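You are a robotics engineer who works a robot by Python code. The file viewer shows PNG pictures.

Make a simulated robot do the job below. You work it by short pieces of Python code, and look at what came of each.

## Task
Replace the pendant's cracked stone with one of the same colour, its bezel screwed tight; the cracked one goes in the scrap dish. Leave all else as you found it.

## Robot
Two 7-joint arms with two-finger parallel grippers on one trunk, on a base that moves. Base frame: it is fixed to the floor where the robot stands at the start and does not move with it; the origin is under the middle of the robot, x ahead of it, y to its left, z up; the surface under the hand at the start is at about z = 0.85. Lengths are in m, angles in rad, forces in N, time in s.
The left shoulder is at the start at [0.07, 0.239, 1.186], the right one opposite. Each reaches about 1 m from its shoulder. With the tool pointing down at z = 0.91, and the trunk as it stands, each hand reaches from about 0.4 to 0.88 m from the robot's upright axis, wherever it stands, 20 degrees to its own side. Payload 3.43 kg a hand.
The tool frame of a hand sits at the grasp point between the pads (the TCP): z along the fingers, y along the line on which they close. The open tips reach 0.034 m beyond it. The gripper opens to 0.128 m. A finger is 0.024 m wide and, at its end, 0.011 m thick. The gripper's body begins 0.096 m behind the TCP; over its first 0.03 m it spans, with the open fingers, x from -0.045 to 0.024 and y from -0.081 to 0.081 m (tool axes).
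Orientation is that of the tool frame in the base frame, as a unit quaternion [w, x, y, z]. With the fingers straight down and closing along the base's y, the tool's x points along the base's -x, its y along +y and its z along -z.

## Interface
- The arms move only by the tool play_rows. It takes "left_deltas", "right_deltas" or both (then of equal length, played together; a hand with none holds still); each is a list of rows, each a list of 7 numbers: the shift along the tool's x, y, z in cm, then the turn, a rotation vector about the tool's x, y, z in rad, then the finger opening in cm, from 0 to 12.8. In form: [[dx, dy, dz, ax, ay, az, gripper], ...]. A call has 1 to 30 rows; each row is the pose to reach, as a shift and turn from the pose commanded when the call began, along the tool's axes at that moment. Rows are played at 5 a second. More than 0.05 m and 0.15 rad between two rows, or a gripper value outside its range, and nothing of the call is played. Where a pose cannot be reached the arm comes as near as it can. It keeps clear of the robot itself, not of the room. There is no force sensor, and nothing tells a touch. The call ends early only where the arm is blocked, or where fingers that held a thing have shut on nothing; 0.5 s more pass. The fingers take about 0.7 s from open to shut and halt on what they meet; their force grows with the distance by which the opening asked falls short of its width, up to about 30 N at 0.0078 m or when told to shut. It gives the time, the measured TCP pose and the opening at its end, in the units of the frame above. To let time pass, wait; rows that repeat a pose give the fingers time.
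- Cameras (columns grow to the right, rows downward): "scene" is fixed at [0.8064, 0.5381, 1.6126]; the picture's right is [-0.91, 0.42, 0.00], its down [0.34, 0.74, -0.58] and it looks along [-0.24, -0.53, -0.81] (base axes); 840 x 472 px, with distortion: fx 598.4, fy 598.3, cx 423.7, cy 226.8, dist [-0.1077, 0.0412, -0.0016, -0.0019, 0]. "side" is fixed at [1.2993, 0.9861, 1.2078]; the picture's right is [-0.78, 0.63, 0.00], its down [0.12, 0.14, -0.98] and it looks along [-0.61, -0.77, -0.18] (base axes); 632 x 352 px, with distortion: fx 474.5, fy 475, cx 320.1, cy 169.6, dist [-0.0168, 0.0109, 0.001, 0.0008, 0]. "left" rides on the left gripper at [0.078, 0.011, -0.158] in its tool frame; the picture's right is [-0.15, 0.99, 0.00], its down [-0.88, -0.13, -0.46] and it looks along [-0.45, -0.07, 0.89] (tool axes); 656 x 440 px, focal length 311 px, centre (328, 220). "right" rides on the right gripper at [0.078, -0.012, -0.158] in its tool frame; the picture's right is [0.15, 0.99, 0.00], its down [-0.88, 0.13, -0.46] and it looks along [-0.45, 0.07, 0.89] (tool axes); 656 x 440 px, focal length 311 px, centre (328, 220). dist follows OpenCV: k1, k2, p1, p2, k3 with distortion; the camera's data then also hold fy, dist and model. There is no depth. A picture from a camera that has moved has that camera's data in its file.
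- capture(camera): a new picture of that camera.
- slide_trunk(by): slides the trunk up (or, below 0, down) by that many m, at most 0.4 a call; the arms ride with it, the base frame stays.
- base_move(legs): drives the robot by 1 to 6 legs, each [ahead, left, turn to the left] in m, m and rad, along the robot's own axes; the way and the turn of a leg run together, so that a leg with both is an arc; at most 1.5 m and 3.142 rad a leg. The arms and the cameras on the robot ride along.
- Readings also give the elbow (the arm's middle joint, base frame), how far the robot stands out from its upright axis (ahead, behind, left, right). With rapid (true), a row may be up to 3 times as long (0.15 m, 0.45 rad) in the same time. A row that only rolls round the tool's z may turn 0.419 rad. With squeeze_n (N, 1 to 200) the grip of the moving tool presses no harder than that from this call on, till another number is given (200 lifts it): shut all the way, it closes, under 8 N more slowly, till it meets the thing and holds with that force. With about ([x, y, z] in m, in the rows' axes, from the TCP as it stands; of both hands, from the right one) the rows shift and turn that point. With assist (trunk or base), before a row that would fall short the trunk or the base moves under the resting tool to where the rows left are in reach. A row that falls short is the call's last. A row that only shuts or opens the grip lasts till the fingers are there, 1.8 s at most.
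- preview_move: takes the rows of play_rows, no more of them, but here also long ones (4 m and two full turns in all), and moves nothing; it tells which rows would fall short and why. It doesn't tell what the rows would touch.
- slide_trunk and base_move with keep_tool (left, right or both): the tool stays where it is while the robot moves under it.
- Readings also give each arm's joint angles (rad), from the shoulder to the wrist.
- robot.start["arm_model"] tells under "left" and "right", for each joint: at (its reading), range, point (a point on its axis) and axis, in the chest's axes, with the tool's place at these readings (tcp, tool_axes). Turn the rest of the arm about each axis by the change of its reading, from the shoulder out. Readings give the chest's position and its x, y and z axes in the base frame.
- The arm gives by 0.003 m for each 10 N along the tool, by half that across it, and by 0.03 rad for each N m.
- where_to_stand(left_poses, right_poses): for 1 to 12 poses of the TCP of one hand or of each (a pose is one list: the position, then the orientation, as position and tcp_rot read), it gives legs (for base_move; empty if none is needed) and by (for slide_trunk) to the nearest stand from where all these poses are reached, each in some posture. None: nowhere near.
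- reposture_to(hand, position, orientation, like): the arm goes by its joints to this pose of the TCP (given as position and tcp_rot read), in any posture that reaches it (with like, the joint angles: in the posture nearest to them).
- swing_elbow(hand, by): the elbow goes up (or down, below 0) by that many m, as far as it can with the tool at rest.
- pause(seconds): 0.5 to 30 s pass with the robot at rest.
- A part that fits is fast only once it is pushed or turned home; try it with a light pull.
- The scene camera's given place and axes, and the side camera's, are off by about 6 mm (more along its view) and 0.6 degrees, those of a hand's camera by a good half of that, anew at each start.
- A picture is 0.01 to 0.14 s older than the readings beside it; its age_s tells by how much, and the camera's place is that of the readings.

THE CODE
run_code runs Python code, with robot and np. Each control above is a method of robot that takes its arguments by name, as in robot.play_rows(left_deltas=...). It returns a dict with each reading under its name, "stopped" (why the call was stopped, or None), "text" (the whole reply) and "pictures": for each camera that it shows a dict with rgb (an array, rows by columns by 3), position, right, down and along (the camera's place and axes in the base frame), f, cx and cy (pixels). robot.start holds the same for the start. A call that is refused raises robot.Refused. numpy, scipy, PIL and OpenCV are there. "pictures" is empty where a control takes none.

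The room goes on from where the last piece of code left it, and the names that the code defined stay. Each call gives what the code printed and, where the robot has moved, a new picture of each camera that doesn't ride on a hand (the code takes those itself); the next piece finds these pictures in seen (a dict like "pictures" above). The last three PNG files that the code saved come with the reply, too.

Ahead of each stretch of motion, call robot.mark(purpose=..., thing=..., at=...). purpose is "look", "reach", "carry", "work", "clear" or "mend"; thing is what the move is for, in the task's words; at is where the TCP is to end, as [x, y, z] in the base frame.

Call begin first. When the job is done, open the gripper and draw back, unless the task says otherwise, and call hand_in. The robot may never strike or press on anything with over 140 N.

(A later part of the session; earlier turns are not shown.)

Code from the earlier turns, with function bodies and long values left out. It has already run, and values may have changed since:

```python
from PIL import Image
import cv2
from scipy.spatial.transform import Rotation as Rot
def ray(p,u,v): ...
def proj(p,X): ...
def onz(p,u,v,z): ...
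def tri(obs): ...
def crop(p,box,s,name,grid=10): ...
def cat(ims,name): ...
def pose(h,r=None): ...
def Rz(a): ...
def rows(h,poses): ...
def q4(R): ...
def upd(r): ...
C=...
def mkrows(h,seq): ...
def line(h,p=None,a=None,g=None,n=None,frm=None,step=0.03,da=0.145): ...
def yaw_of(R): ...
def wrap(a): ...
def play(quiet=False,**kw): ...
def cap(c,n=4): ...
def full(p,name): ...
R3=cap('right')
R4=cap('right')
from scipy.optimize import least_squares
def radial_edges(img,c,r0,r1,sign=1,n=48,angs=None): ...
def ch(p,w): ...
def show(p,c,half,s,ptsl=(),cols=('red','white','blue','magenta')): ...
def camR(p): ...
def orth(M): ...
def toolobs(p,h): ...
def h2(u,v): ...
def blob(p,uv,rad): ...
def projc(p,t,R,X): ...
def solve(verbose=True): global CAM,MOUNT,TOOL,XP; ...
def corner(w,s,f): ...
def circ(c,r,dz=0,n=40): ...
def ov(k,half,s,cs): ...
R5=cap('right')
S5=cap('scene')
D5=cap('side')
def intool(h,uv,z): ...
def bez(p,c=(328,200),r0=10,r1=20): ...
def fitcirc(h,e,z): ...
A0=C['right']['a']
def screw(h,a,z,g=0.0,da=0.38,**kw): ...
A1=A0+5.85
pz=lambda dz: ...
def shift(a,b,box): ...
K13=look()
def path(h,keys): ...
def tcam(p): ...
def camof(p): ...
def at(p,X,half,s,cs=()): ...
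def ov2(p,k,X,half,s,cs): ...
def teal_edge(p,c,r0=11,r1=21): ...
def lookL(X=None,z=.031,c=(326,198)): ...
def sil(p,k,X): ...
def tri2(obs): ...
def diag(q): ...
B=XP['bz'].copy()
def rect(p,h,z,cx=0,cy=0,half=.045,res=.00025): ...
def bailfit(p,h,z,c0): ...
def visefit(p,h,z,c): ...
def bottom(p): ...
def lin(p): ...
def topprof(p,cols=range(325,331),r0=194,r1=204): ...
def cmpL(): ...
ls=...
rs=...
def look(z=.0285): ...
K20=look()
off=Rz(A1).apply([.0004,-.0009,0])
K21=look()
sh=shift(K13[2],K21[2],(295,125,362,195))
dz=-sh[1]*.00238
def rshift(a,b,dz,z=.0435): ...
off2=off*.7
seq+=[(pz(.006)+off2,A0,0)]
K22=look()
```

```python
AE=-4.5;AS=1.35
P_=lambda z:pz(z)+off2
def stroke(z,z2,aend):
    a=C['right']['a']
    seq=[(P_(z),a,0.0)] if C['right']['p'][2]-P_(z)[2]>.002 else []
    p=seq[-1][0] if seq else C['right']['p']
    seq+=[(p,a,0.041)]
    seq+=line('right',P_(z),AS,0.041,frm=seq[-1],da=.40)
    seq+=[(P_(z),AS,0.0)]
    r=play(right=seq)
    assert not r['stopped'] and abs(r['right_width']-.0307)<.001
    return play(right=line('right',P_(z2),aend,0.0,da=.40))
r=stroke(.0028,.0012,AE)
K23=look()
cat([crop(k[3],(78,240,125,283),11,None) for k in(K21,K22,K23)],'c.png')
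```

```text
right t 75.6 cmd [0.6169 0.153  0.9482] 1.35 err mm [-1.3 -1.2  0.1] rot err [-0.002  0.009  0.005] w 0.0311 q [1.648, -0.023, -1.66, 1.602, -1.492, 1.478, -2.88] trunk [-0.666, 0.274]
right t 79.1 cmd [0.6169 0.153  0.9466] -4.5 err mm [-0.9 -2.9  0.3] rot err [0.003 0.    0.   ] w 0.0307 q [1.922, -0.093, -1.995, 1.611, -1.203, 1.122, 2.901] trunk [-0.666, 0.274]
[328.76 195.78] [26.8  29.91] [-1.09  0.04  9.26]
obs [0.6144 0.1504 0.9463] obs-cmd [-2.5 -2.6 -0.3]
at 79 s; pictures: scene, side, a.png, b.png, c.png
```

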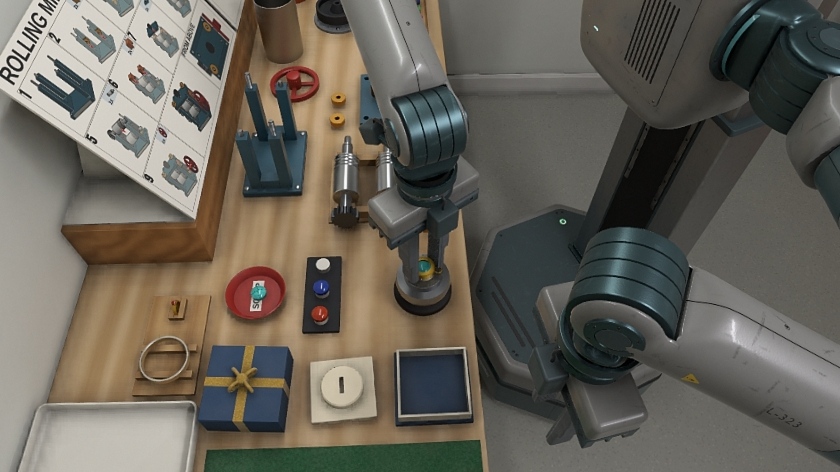

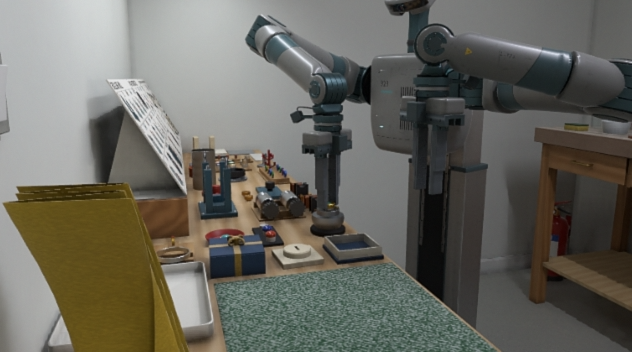

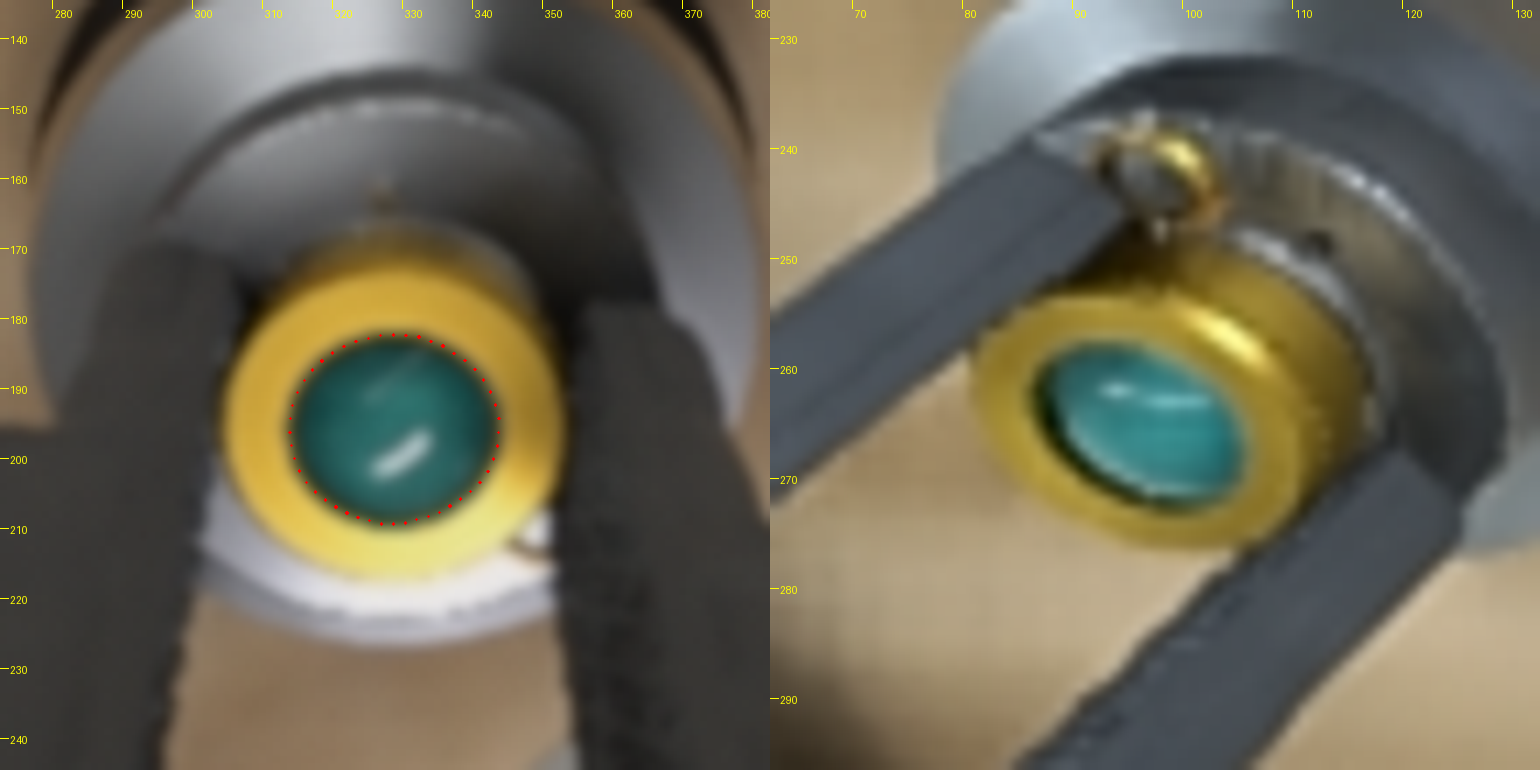

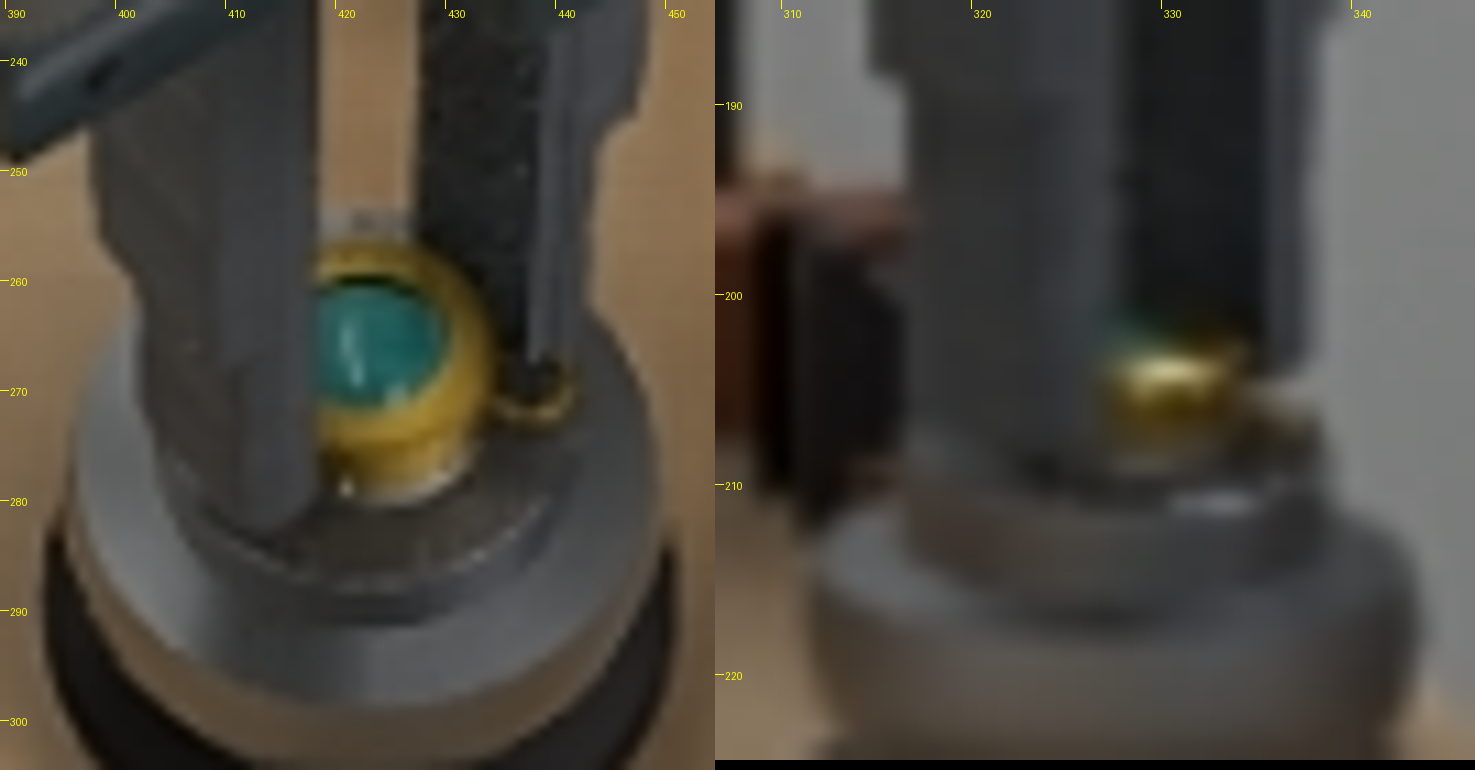

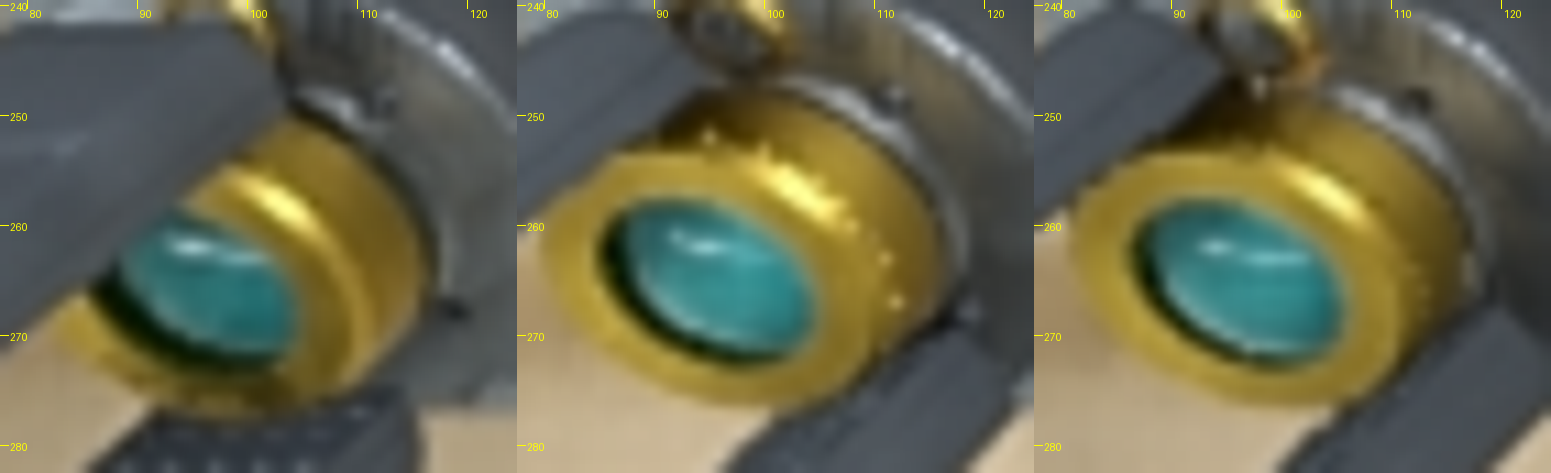

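```python
r=stroke(.0020,.0004,AE)
K24=look()
cat([crop(k[3],(78,240,125,283),11,None) for k in(K22,K23,K24)],'c.png')
def yawdiff(a,b):
    # turn of the hand between two hand-camera pictures, from the table seen around the vise
    z=.0975;A=cv2.GaussianBlur(rect(a,'right',z,half=.25,res=.001).astype(np.float32).mean(2),(0,0),1);Bq=cv2.GaussianBlur(rect(b,'right',z,half=.25,res=.001).astype(np.float32).mean(2),(0,0),1)
    box=(slice(125,245),slice(70,430));W=np.array([[1,0,70],[0,1,125]],np.float32)
    cc,W=cv2.findTransformECC(A[box].copy(),Bq,W,cv2.MOTION_EUCLIDEAN,(3,200,1e-7),None,1);return np.arctan2(W[1,0],W[0,0])
print('yaw lag vs last stroke',yawdiff(K23[0],K24[0]))
```

```text
right t 83.5 cmd [0.6169 0.153  0.9474] 1.35 err mm [-1.3 -3.  -0.2] rot err [-0.002  0.006 -0.   ] w 0.0307 q [1.644, -0.023, -1.662, 1.607, -1.497, 1.478, -2.871] trunk [-0.666, 0.274]
right t 87.1 cmd [0.6169 0.153  0.9458] -4.5 err mm [-0.8 -2.8  1.1] rot err [-0.     0.003 -0.003] w 0.0306 q [1.913, -0.089, -1.984, 1.609, -1.215, 1.138, 2.908] trunk [-0.666, 0.274]
[328.45 197.66] [27.09 29.93] [-2.4   0.04  9.36]
obs [0.6154 0.1505 0.9464] obs-cmd [-1.5 -2.6  0.6]
yaw lag vs last stroke -0.0020255812
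at 87 s; pictures: scene, side, a.png, b.png, c.png
```

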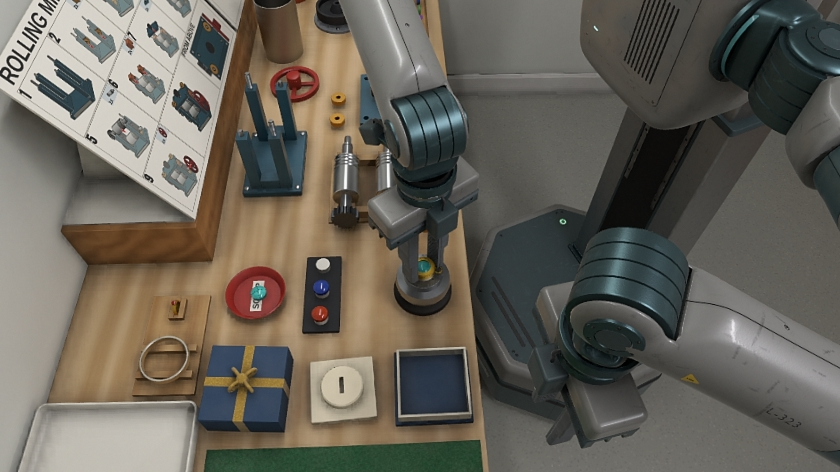

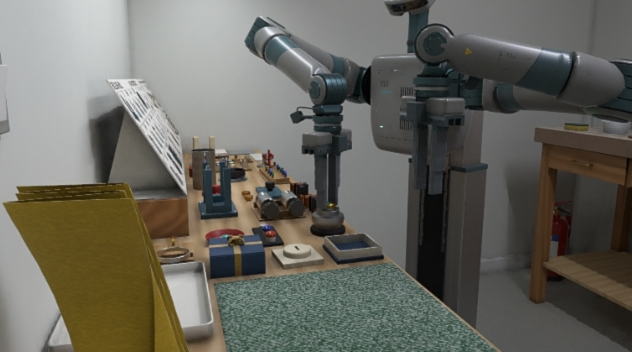

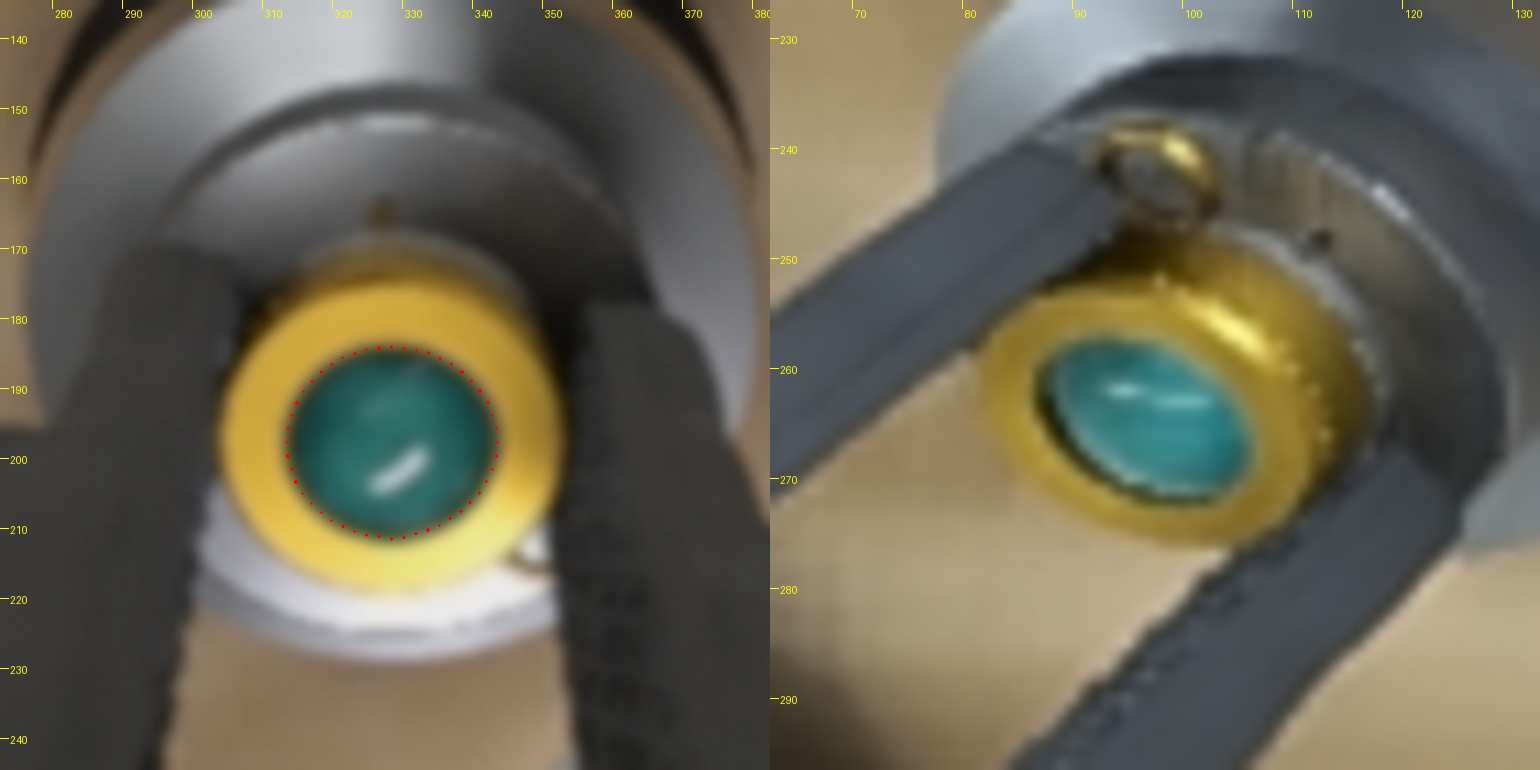

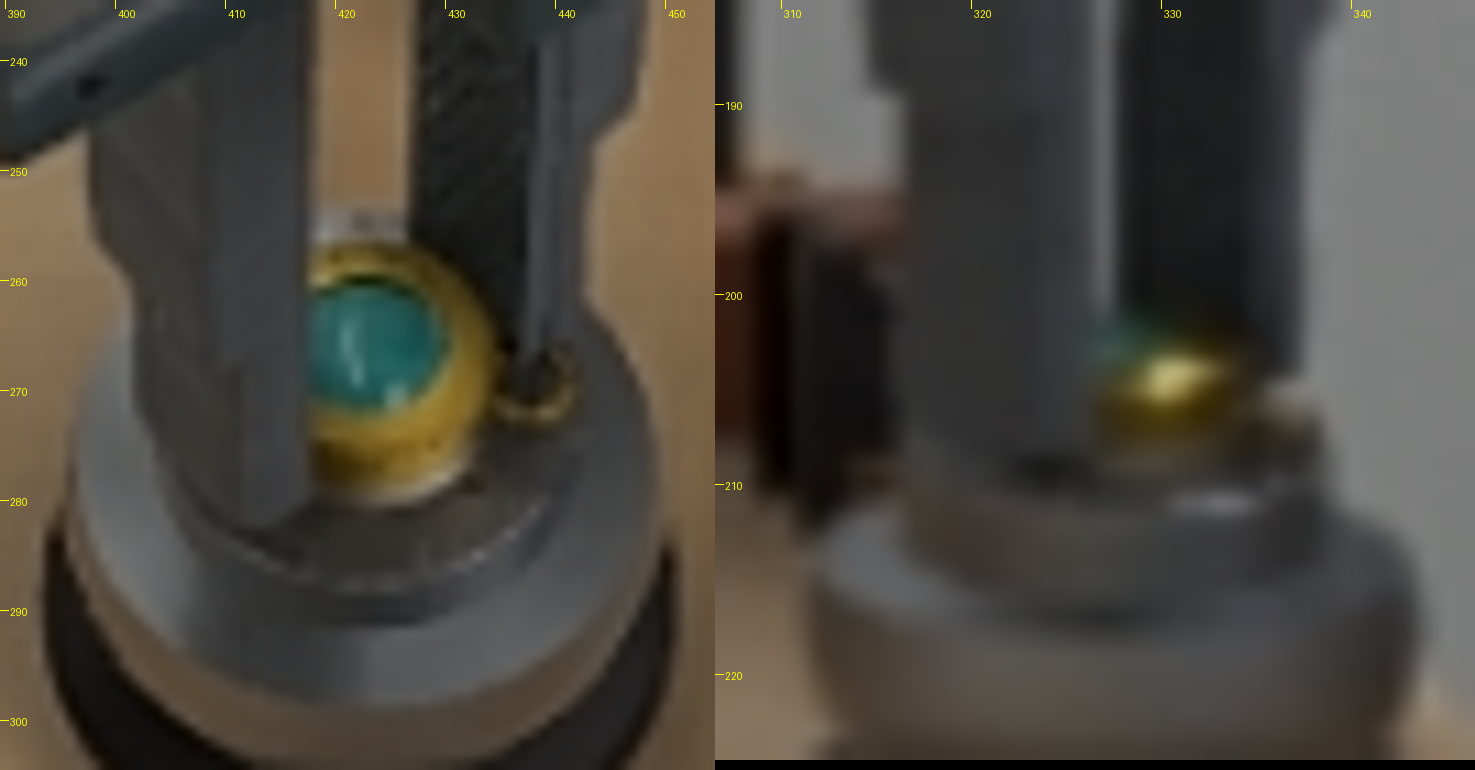

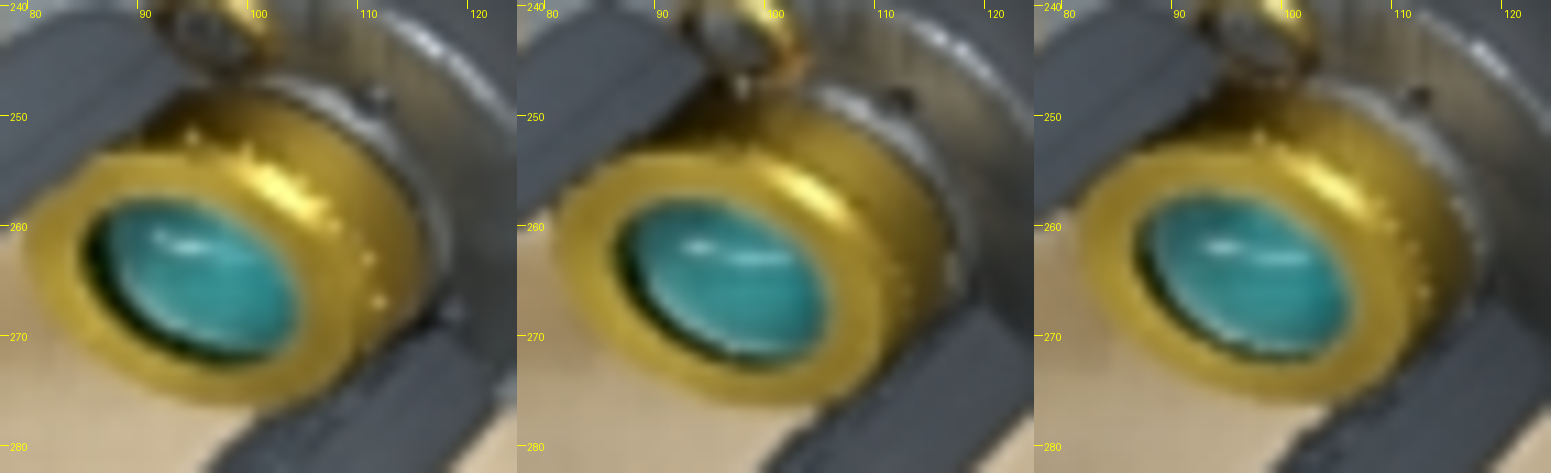

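```python
off2=off*.2
AS=-1.458
r=stroke(.0010,.0002,AS-1.54)
K25=look()
def yawlag(K):
    t,R=toolobs(K[0],'right');return (R*Rz(K[0]['C']['right']['a']).inv()).as_rotvec()[2].round(4)
print([yawlag(k) for k in(K22,K23,K24,K25)])
cat([crop(k[3],(78,235,125,283),11,None) for k in(K23,K24,K25)],'c.png')
```

```text
right t 90.0 cmd [0.6165 0.1534 0.9464] -1.458 err mm [-1.  -1.9  1. ] rot err [-0.006  0.003 -0.002] w 0.0307 q [1.728, -0.037, -1.758, 1.607, -1.421, 1.377, -0.066] trunk [-0.666, 0.274]
right t 91.4 cmd [0.6165 0.1534 0.9456] -2.998 err mm [-1.4 -2.1  1.3] rot err [0.002 0.006 0.011] w 0.0311 q [1.799, -0.049, -1.843, 1.609, -1.344, 1.283, 1.438] trunk [-0.666, 0.274]
[328.94 194.45] [28.19 30.92] [-0.19  0.05  9.63]
obs [0.6143 0.1509 0.9465] obs-cmd [-2.2 -2.4  0.8]
[np.float64(0.002), np.float64(-0.0), np.float64(-0.0024), np.float64(0.0108)]
at 91 s; pictures: scene, side, a.png, b.png, c.png
```

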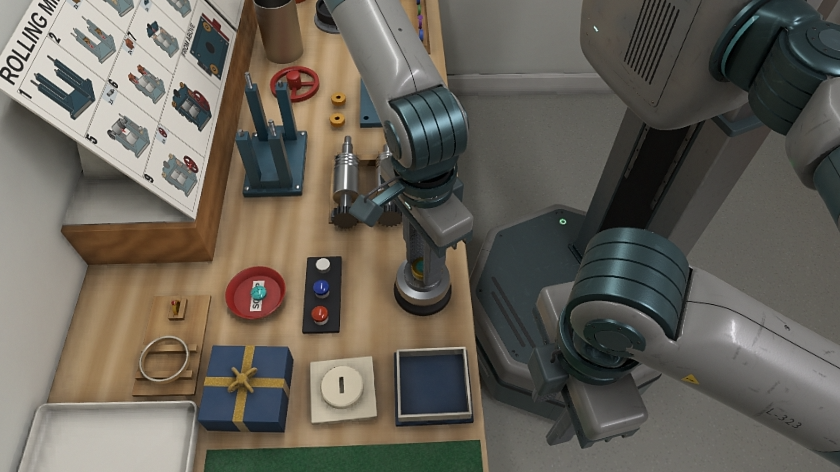

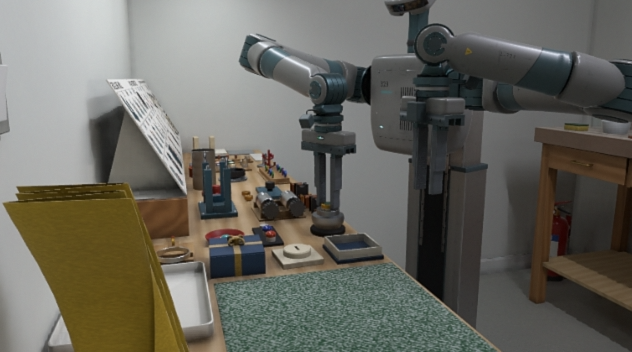

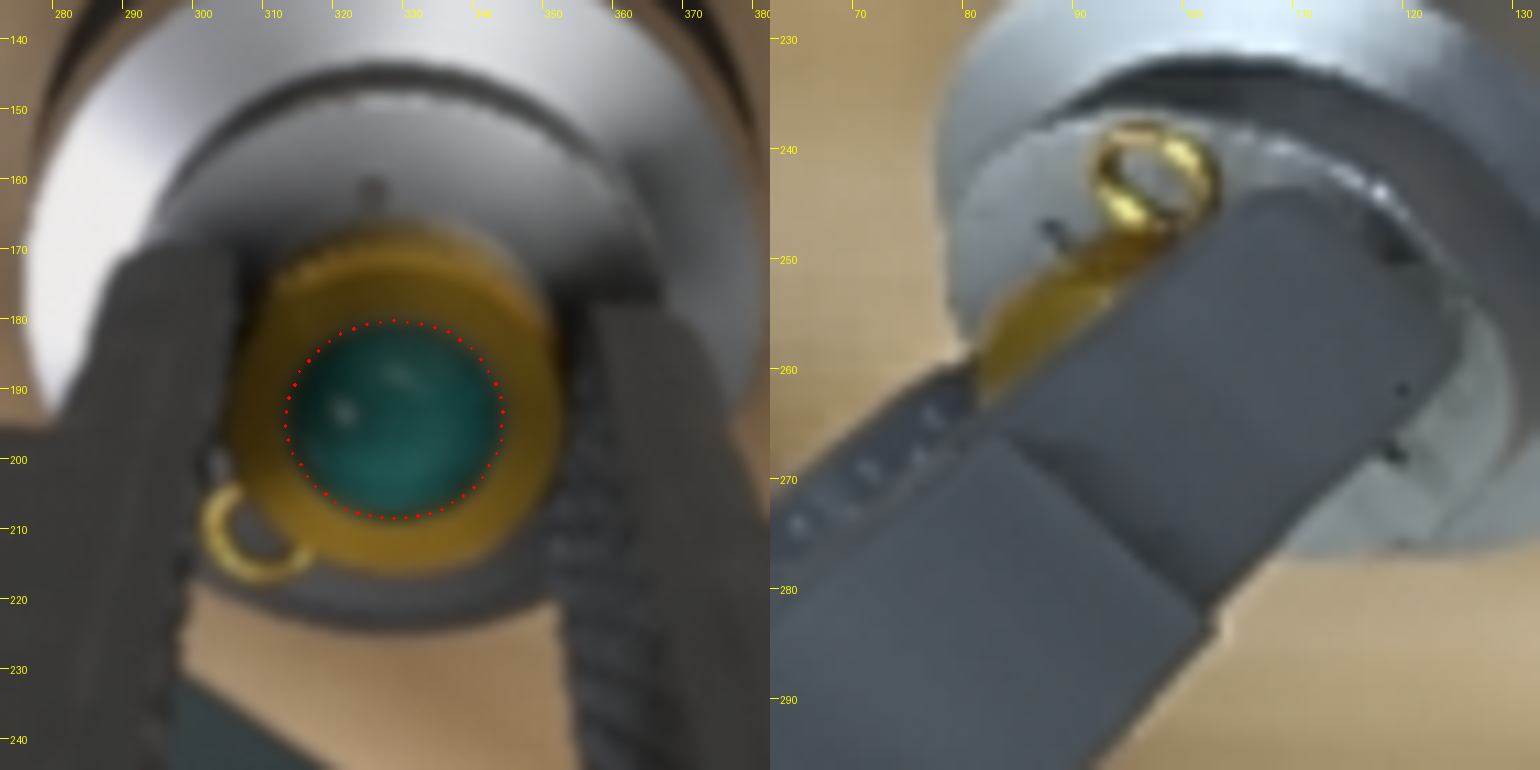

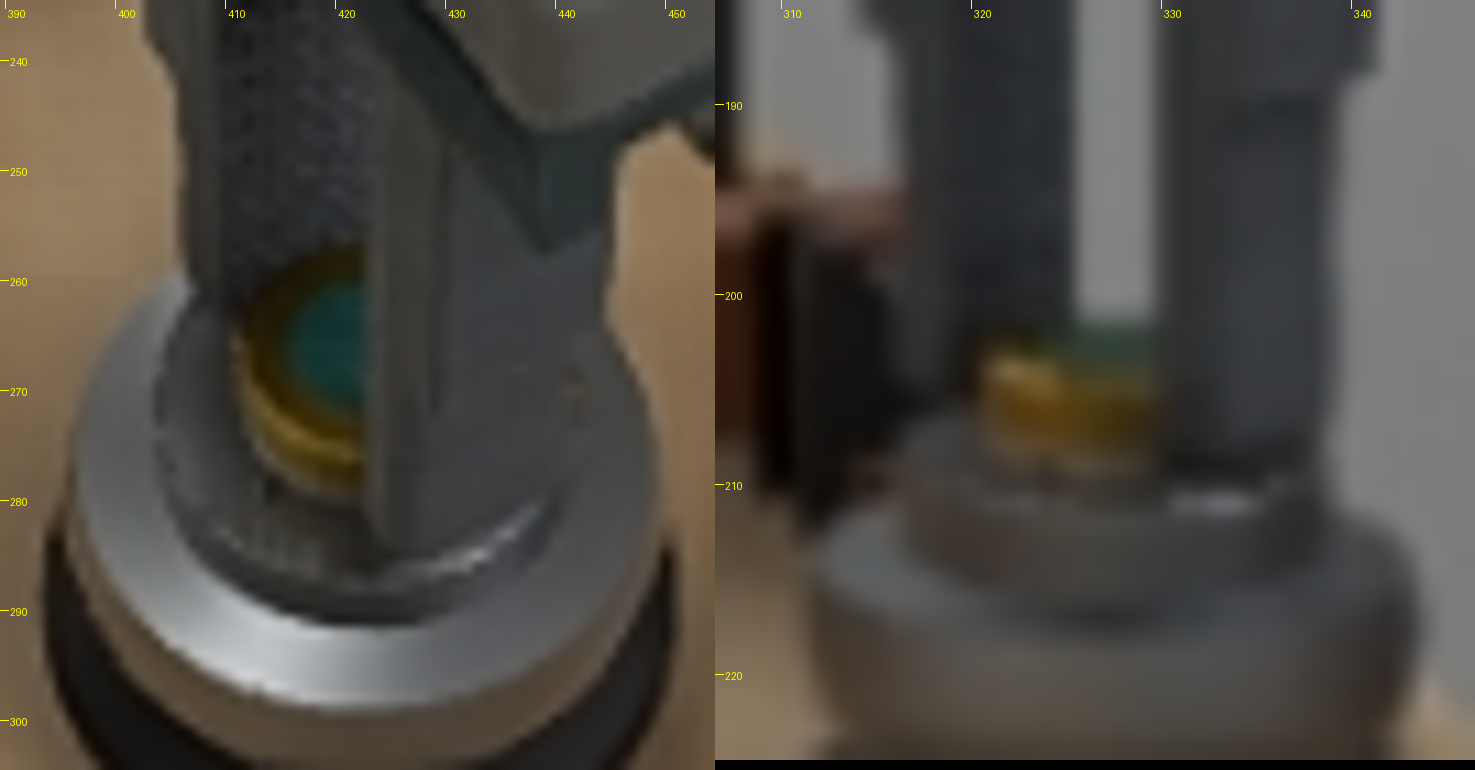

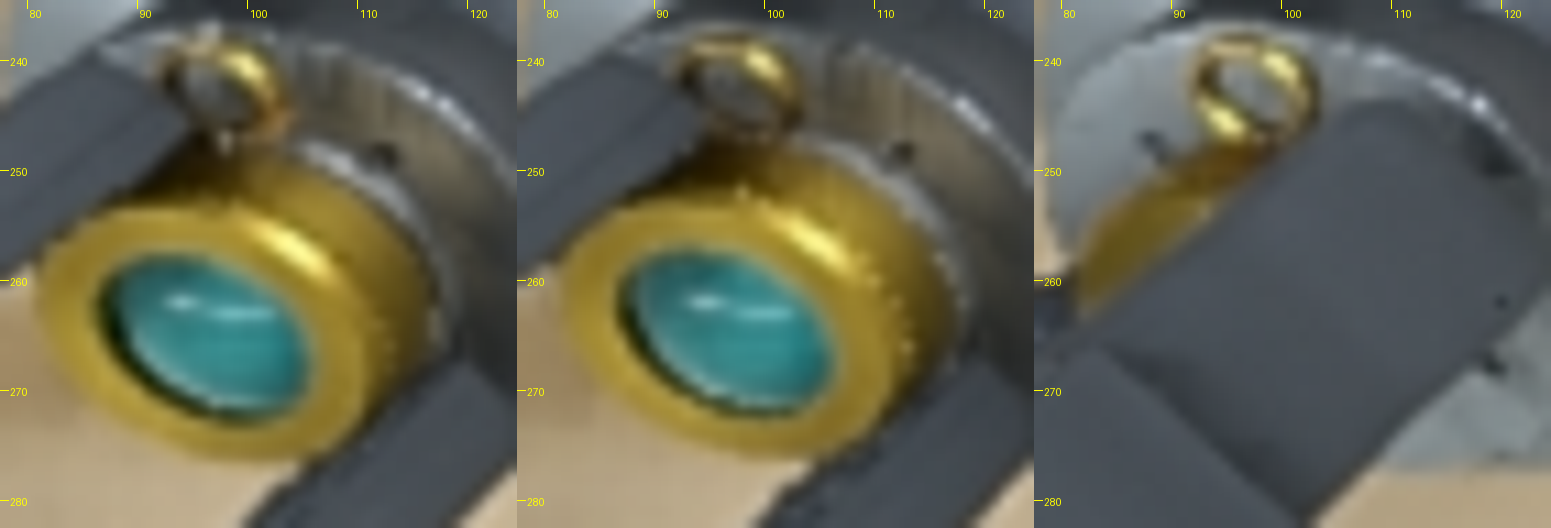

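```python
r=play(right=line('right',None,C['right']['a']-0.36,0.0,n=3))
K26=look()
print([yawlag(k) for k in(K22,K23,K24,K25,K26)])
cat([crop(k[3],(78,235,125,283),11,None) for k in(K24,K25,K26)],'c.png')
```

```text
right t 92.5 cmd [0.6165 0.1534 0.9456] -3.358 err mm [-1.5 -2.6  1. ] rot err [-0.003  0.006  0.006] w 0.0311 q [1.819, -0.058, -1.866, 1.607, -1.323, 1.26, 1.799] trunk [-0.666, 0.274]
[328.91 194.98] [28.16 30.69] [-0.55  0.06  9.6 ]
obs [0.6137 0.151  0.9466] obs-cmd [-2.9 -2.3  1. ]
[np.float64(0.002), np.float64(-0.0), np.float64(-0.0024), np.float64(0.0108), np.float64(0.0054)]
at 92 s; pictures: scene, side, a.png, b.png, c.png
```

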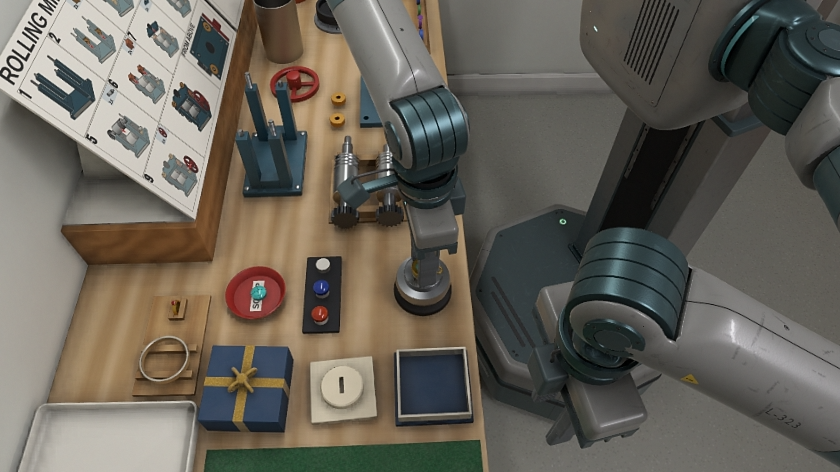

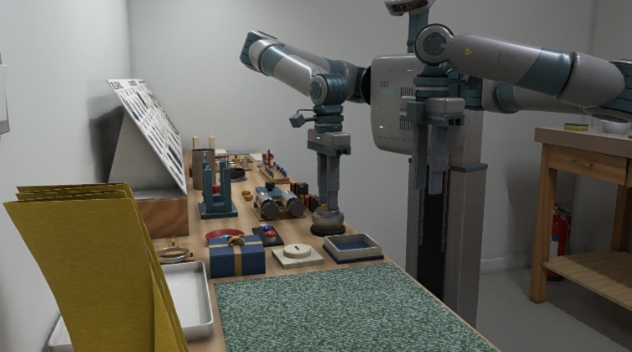

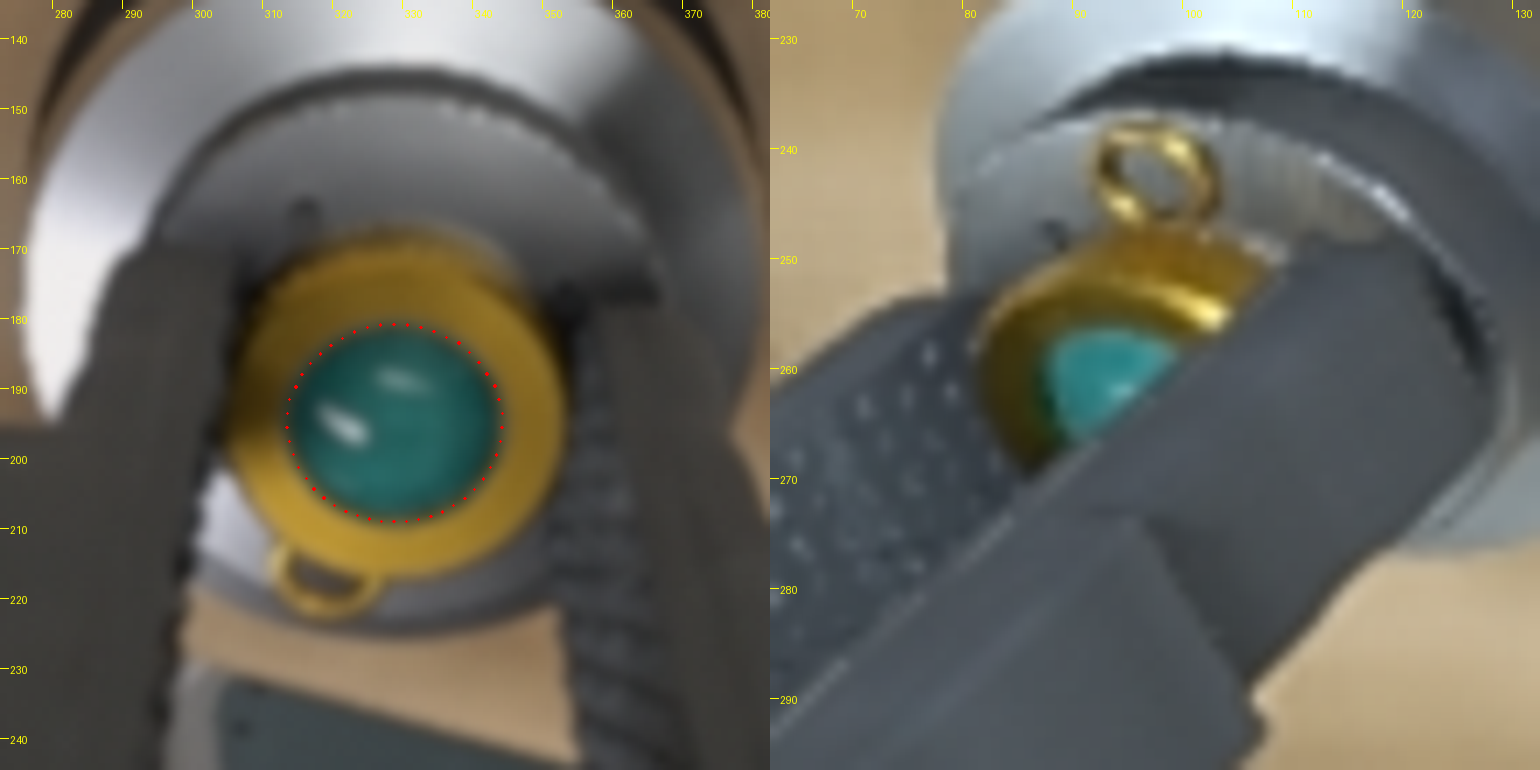

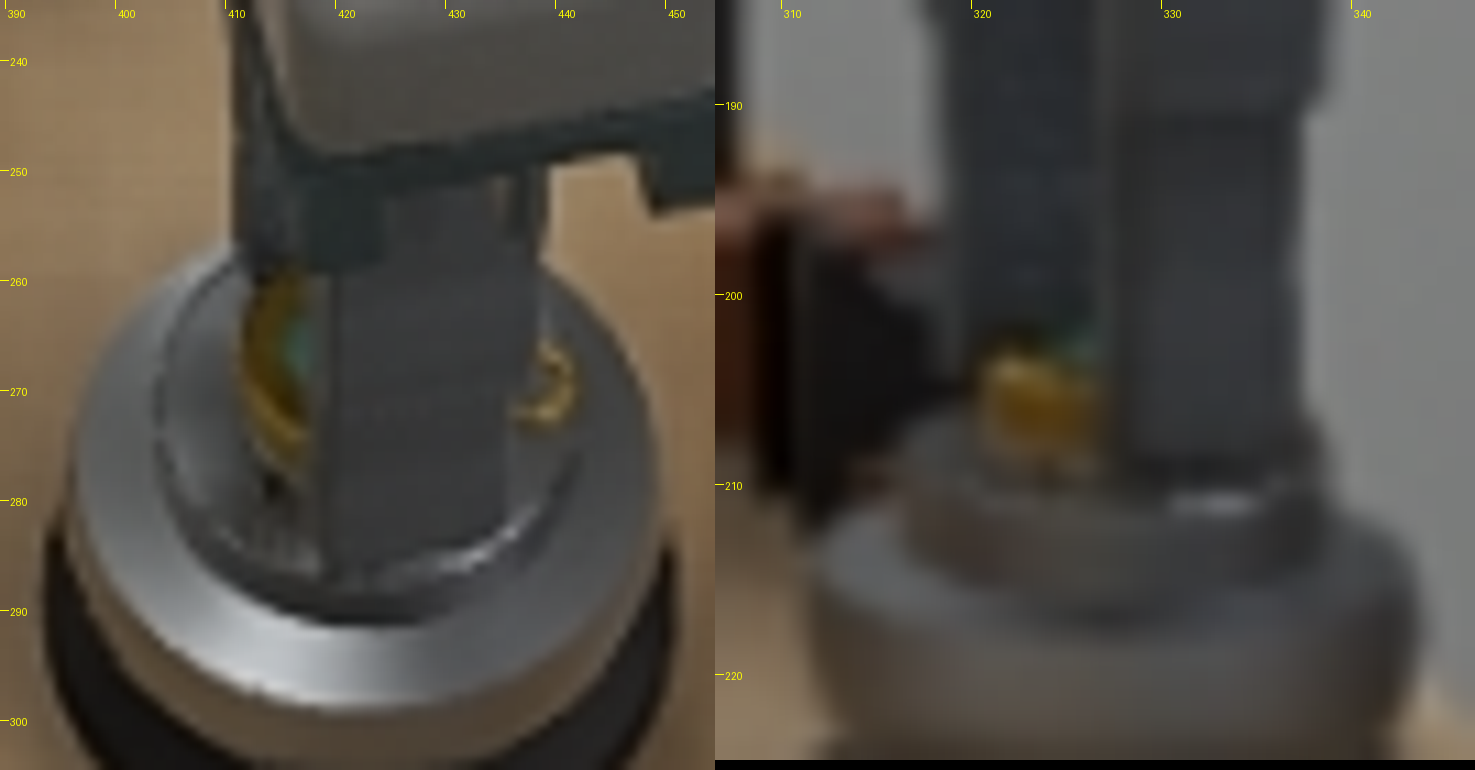

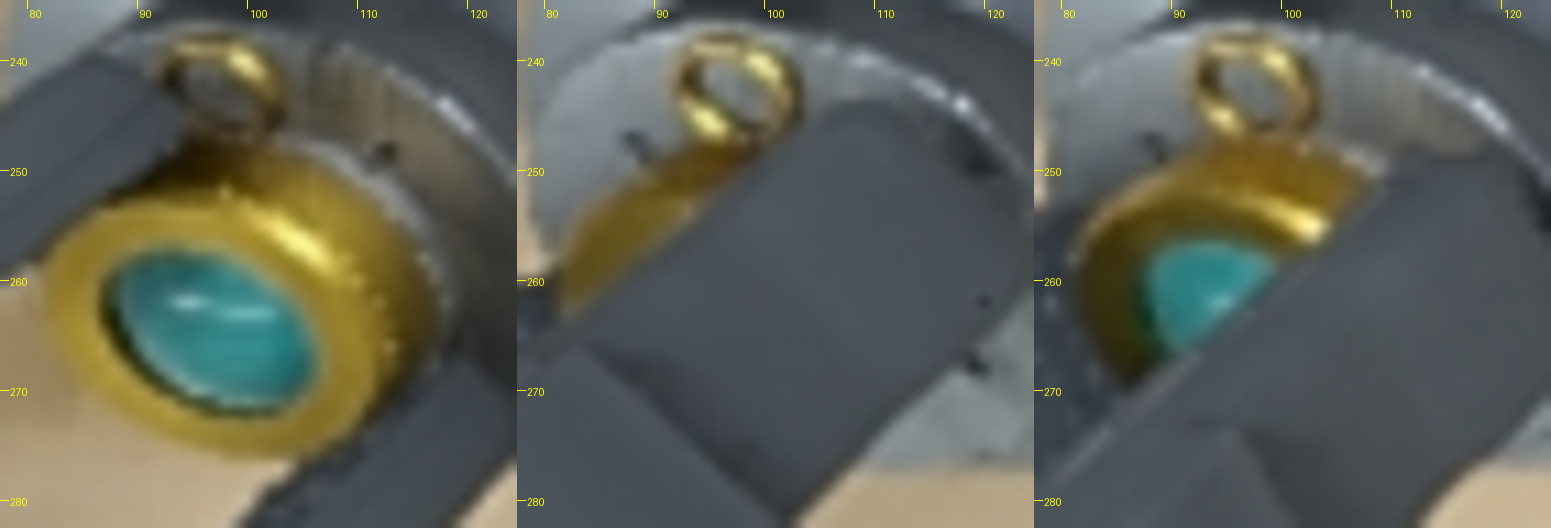

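```python
def tablemap(p,t,R,z=0.85,half=.22,res=.001):
    xs=np.arange(-half,half,res);X,Y=np.meshgrid(xs+B[0],xs+B[1]);m=MOUNT['right']
    Pw=np.stack([X.ravel(),Y.ravel(),X.ravel()*0+z],1);uv=projc(p,t+R.apply(m[0]),R*m[1],Pw)
    return cv2.remap(p['rgb'],uv[:,0].reshape(X.shape).astype(np.float32),uv[:,1].reshape(X.shape).astype(np.float32),cv2.INTER_LINEAR)
def relpose(a,b):
    # features tracked after warping b to a through the table plane by the commanded poses
    ta,Ra=toolobs(a,'right');tb,Rb=toolobs(b,'right')
    Ra=Rz(a['C']['right']['a']);Rb=Rz(b['C']['right']['a'])
    mask=np.zeros((440,656,3),np.uint8);mask[5:270,5:-5]=255;mask[110:,200:470]=0
    A=tablemap(a,ta,Ra,.86,.3);Bq=tablemap(b,tb,Rb,.86,.3)
    M=np.minimum(tablemap({**a,'rgb':mask},ta,Ra,.86,.3),tablemap({**b,'rgb':mask},tb,Rb,.86,.3))[:,:,0]
    M=cv2.erode(M,np.ones((15,15)))
    ga=cv2.cvtColor(A,cv2.COLOR_RGB2GRAY);gb=cv2.cvtColor(Bq,cv2.COLOR_RGB2GRAY)
    f=cv2.goodFeaturesToTrack(ga,80,.03,8,mask=M);g,st,_=cv2.calcOpticalFlowPyrLK(ga,gb,f,None,winSize=(13,13),maxLevel=2)
    f=f[st[:,0]==1,0];g=g[st[:,0]==1,0];m=MOUNT['right']
    w=lambda q:np.c_[q*.001-.3+B[:2],np.full(len(q),.86)]
    Ka=(ta+Ra.apply(m[0]),Ra*m[1]);ub=projc(b,tb+Rb.apply(m[0]),Rb*m[1],w(g));Xa=w(f)
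    def res(x):
        R=Rot.from_rotvec(x[3:6]*.001)*Rb;t=tb+x[:3]*.001
        X=Ka[0]+(Xa-Ka[0])*(1+x[6:,None]*.01)
        return np.r_[((projc(b,t+R.apply(m[0]),R*m[1],X)-ub)/.3).ravel(),x[:3]/.7,x[3:5]/4,x[6:]/6]
    s=least_squares(res,np.zeros(6+len(f)),loss='soft_l1');return len(f),s.x[:6].round(1)
for n,a,b in[('R3->K25',R3,K25[0]),('K25->K26',K25[0],K26[0]),('R3->K26',R3,K26[0]),('K23->K24',K23[0],K24[0]),('K24->K26',K24[0],K26[0]),('R5->K24',R5,K24[0]),('R4->R3',R4,R3)]:
    print(n,relpose(a,b))
```

```text
R3->K25 (38, array([ 0.8,  0. , -1.4,  4.7,  1.8,  9.3]))
K25->K26 (27, array([-10.5,  -2. ,  -6. , -12.7, -97. ,  20.9]))
R3->K26 (28, array([ -3.2,   6.1,  -3.2, -34.7, -60. ,  18.8]))
K23->K24 (53, array([-0.6, -1. , -1. , -3.9,  1.7, -6.6]))
K24->K26 (3, array([-4.020e+01,  2.000e-01, -4.700e+00,  2.500e+00, -2.100e+00,
        2.376e+02]))
R5->K24 (28, array([ 0.1, -0.1, -0.5, 11.1,  7.5, -0.7]))
R4->R3 (11, array([ -8.3,   0. ,  -0.1, -16.5, -23.1, -52.6]))
at 92 s; pictures: none, as the robot has not moved
```

```python
r=play(right=line('right',None,AE,0.0,n=4))
K27=look()
print([yawlag(k) for k in(K22,K23,K24,K25,K26,K27)])
print('image yaw',yawdiff(K23[0],K24[0]),yawdiff(K23[0],K27[0]),yawdiff(K24[0],K27[0]))
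print(relpose(K23[0],K27[0]),relpose(K24[0],K27[0]))
cat([crop(k[3],(78,235,125,283),11,None) for k in(K23,K24,K27)],'c.png')
```

```text
right t 93.8 cmd [0.6165 0.1534 0.9456] -4.5 err mm [-1.1 -2.7  0.5] rot err [-0.003  0.003  0.006] w 0.0311 q [1.906, -0.091, -1.976, 1.606, -1.22, 1.148, 2.902] trunk [-0.666, 0.274]
[328.84 195.85] [27.4  30.13] [-1.14  0.1   9.4 ]
obs [0.6141 0.1504 0.9455] obs-cmd [-2.4 -2.9 -0.1]
[np.float64(0.002), np.float64(-0.0), np.float64(-0.0024), np.float64(0.0108), np.float64(0.0054), np.float64(0.0052)]
image yaw -0.0020255812 0.002522811 0.004828914
(52, array([ 0.4,  0.5, -0.6, -6. ,  2.8,  2.1])) (44, array([ 1.1,  1.5,  0.4, -2.2,  1.2,  8.6]))
at 94 s; pictures: scene, side, a.png, b.png, c.png
```

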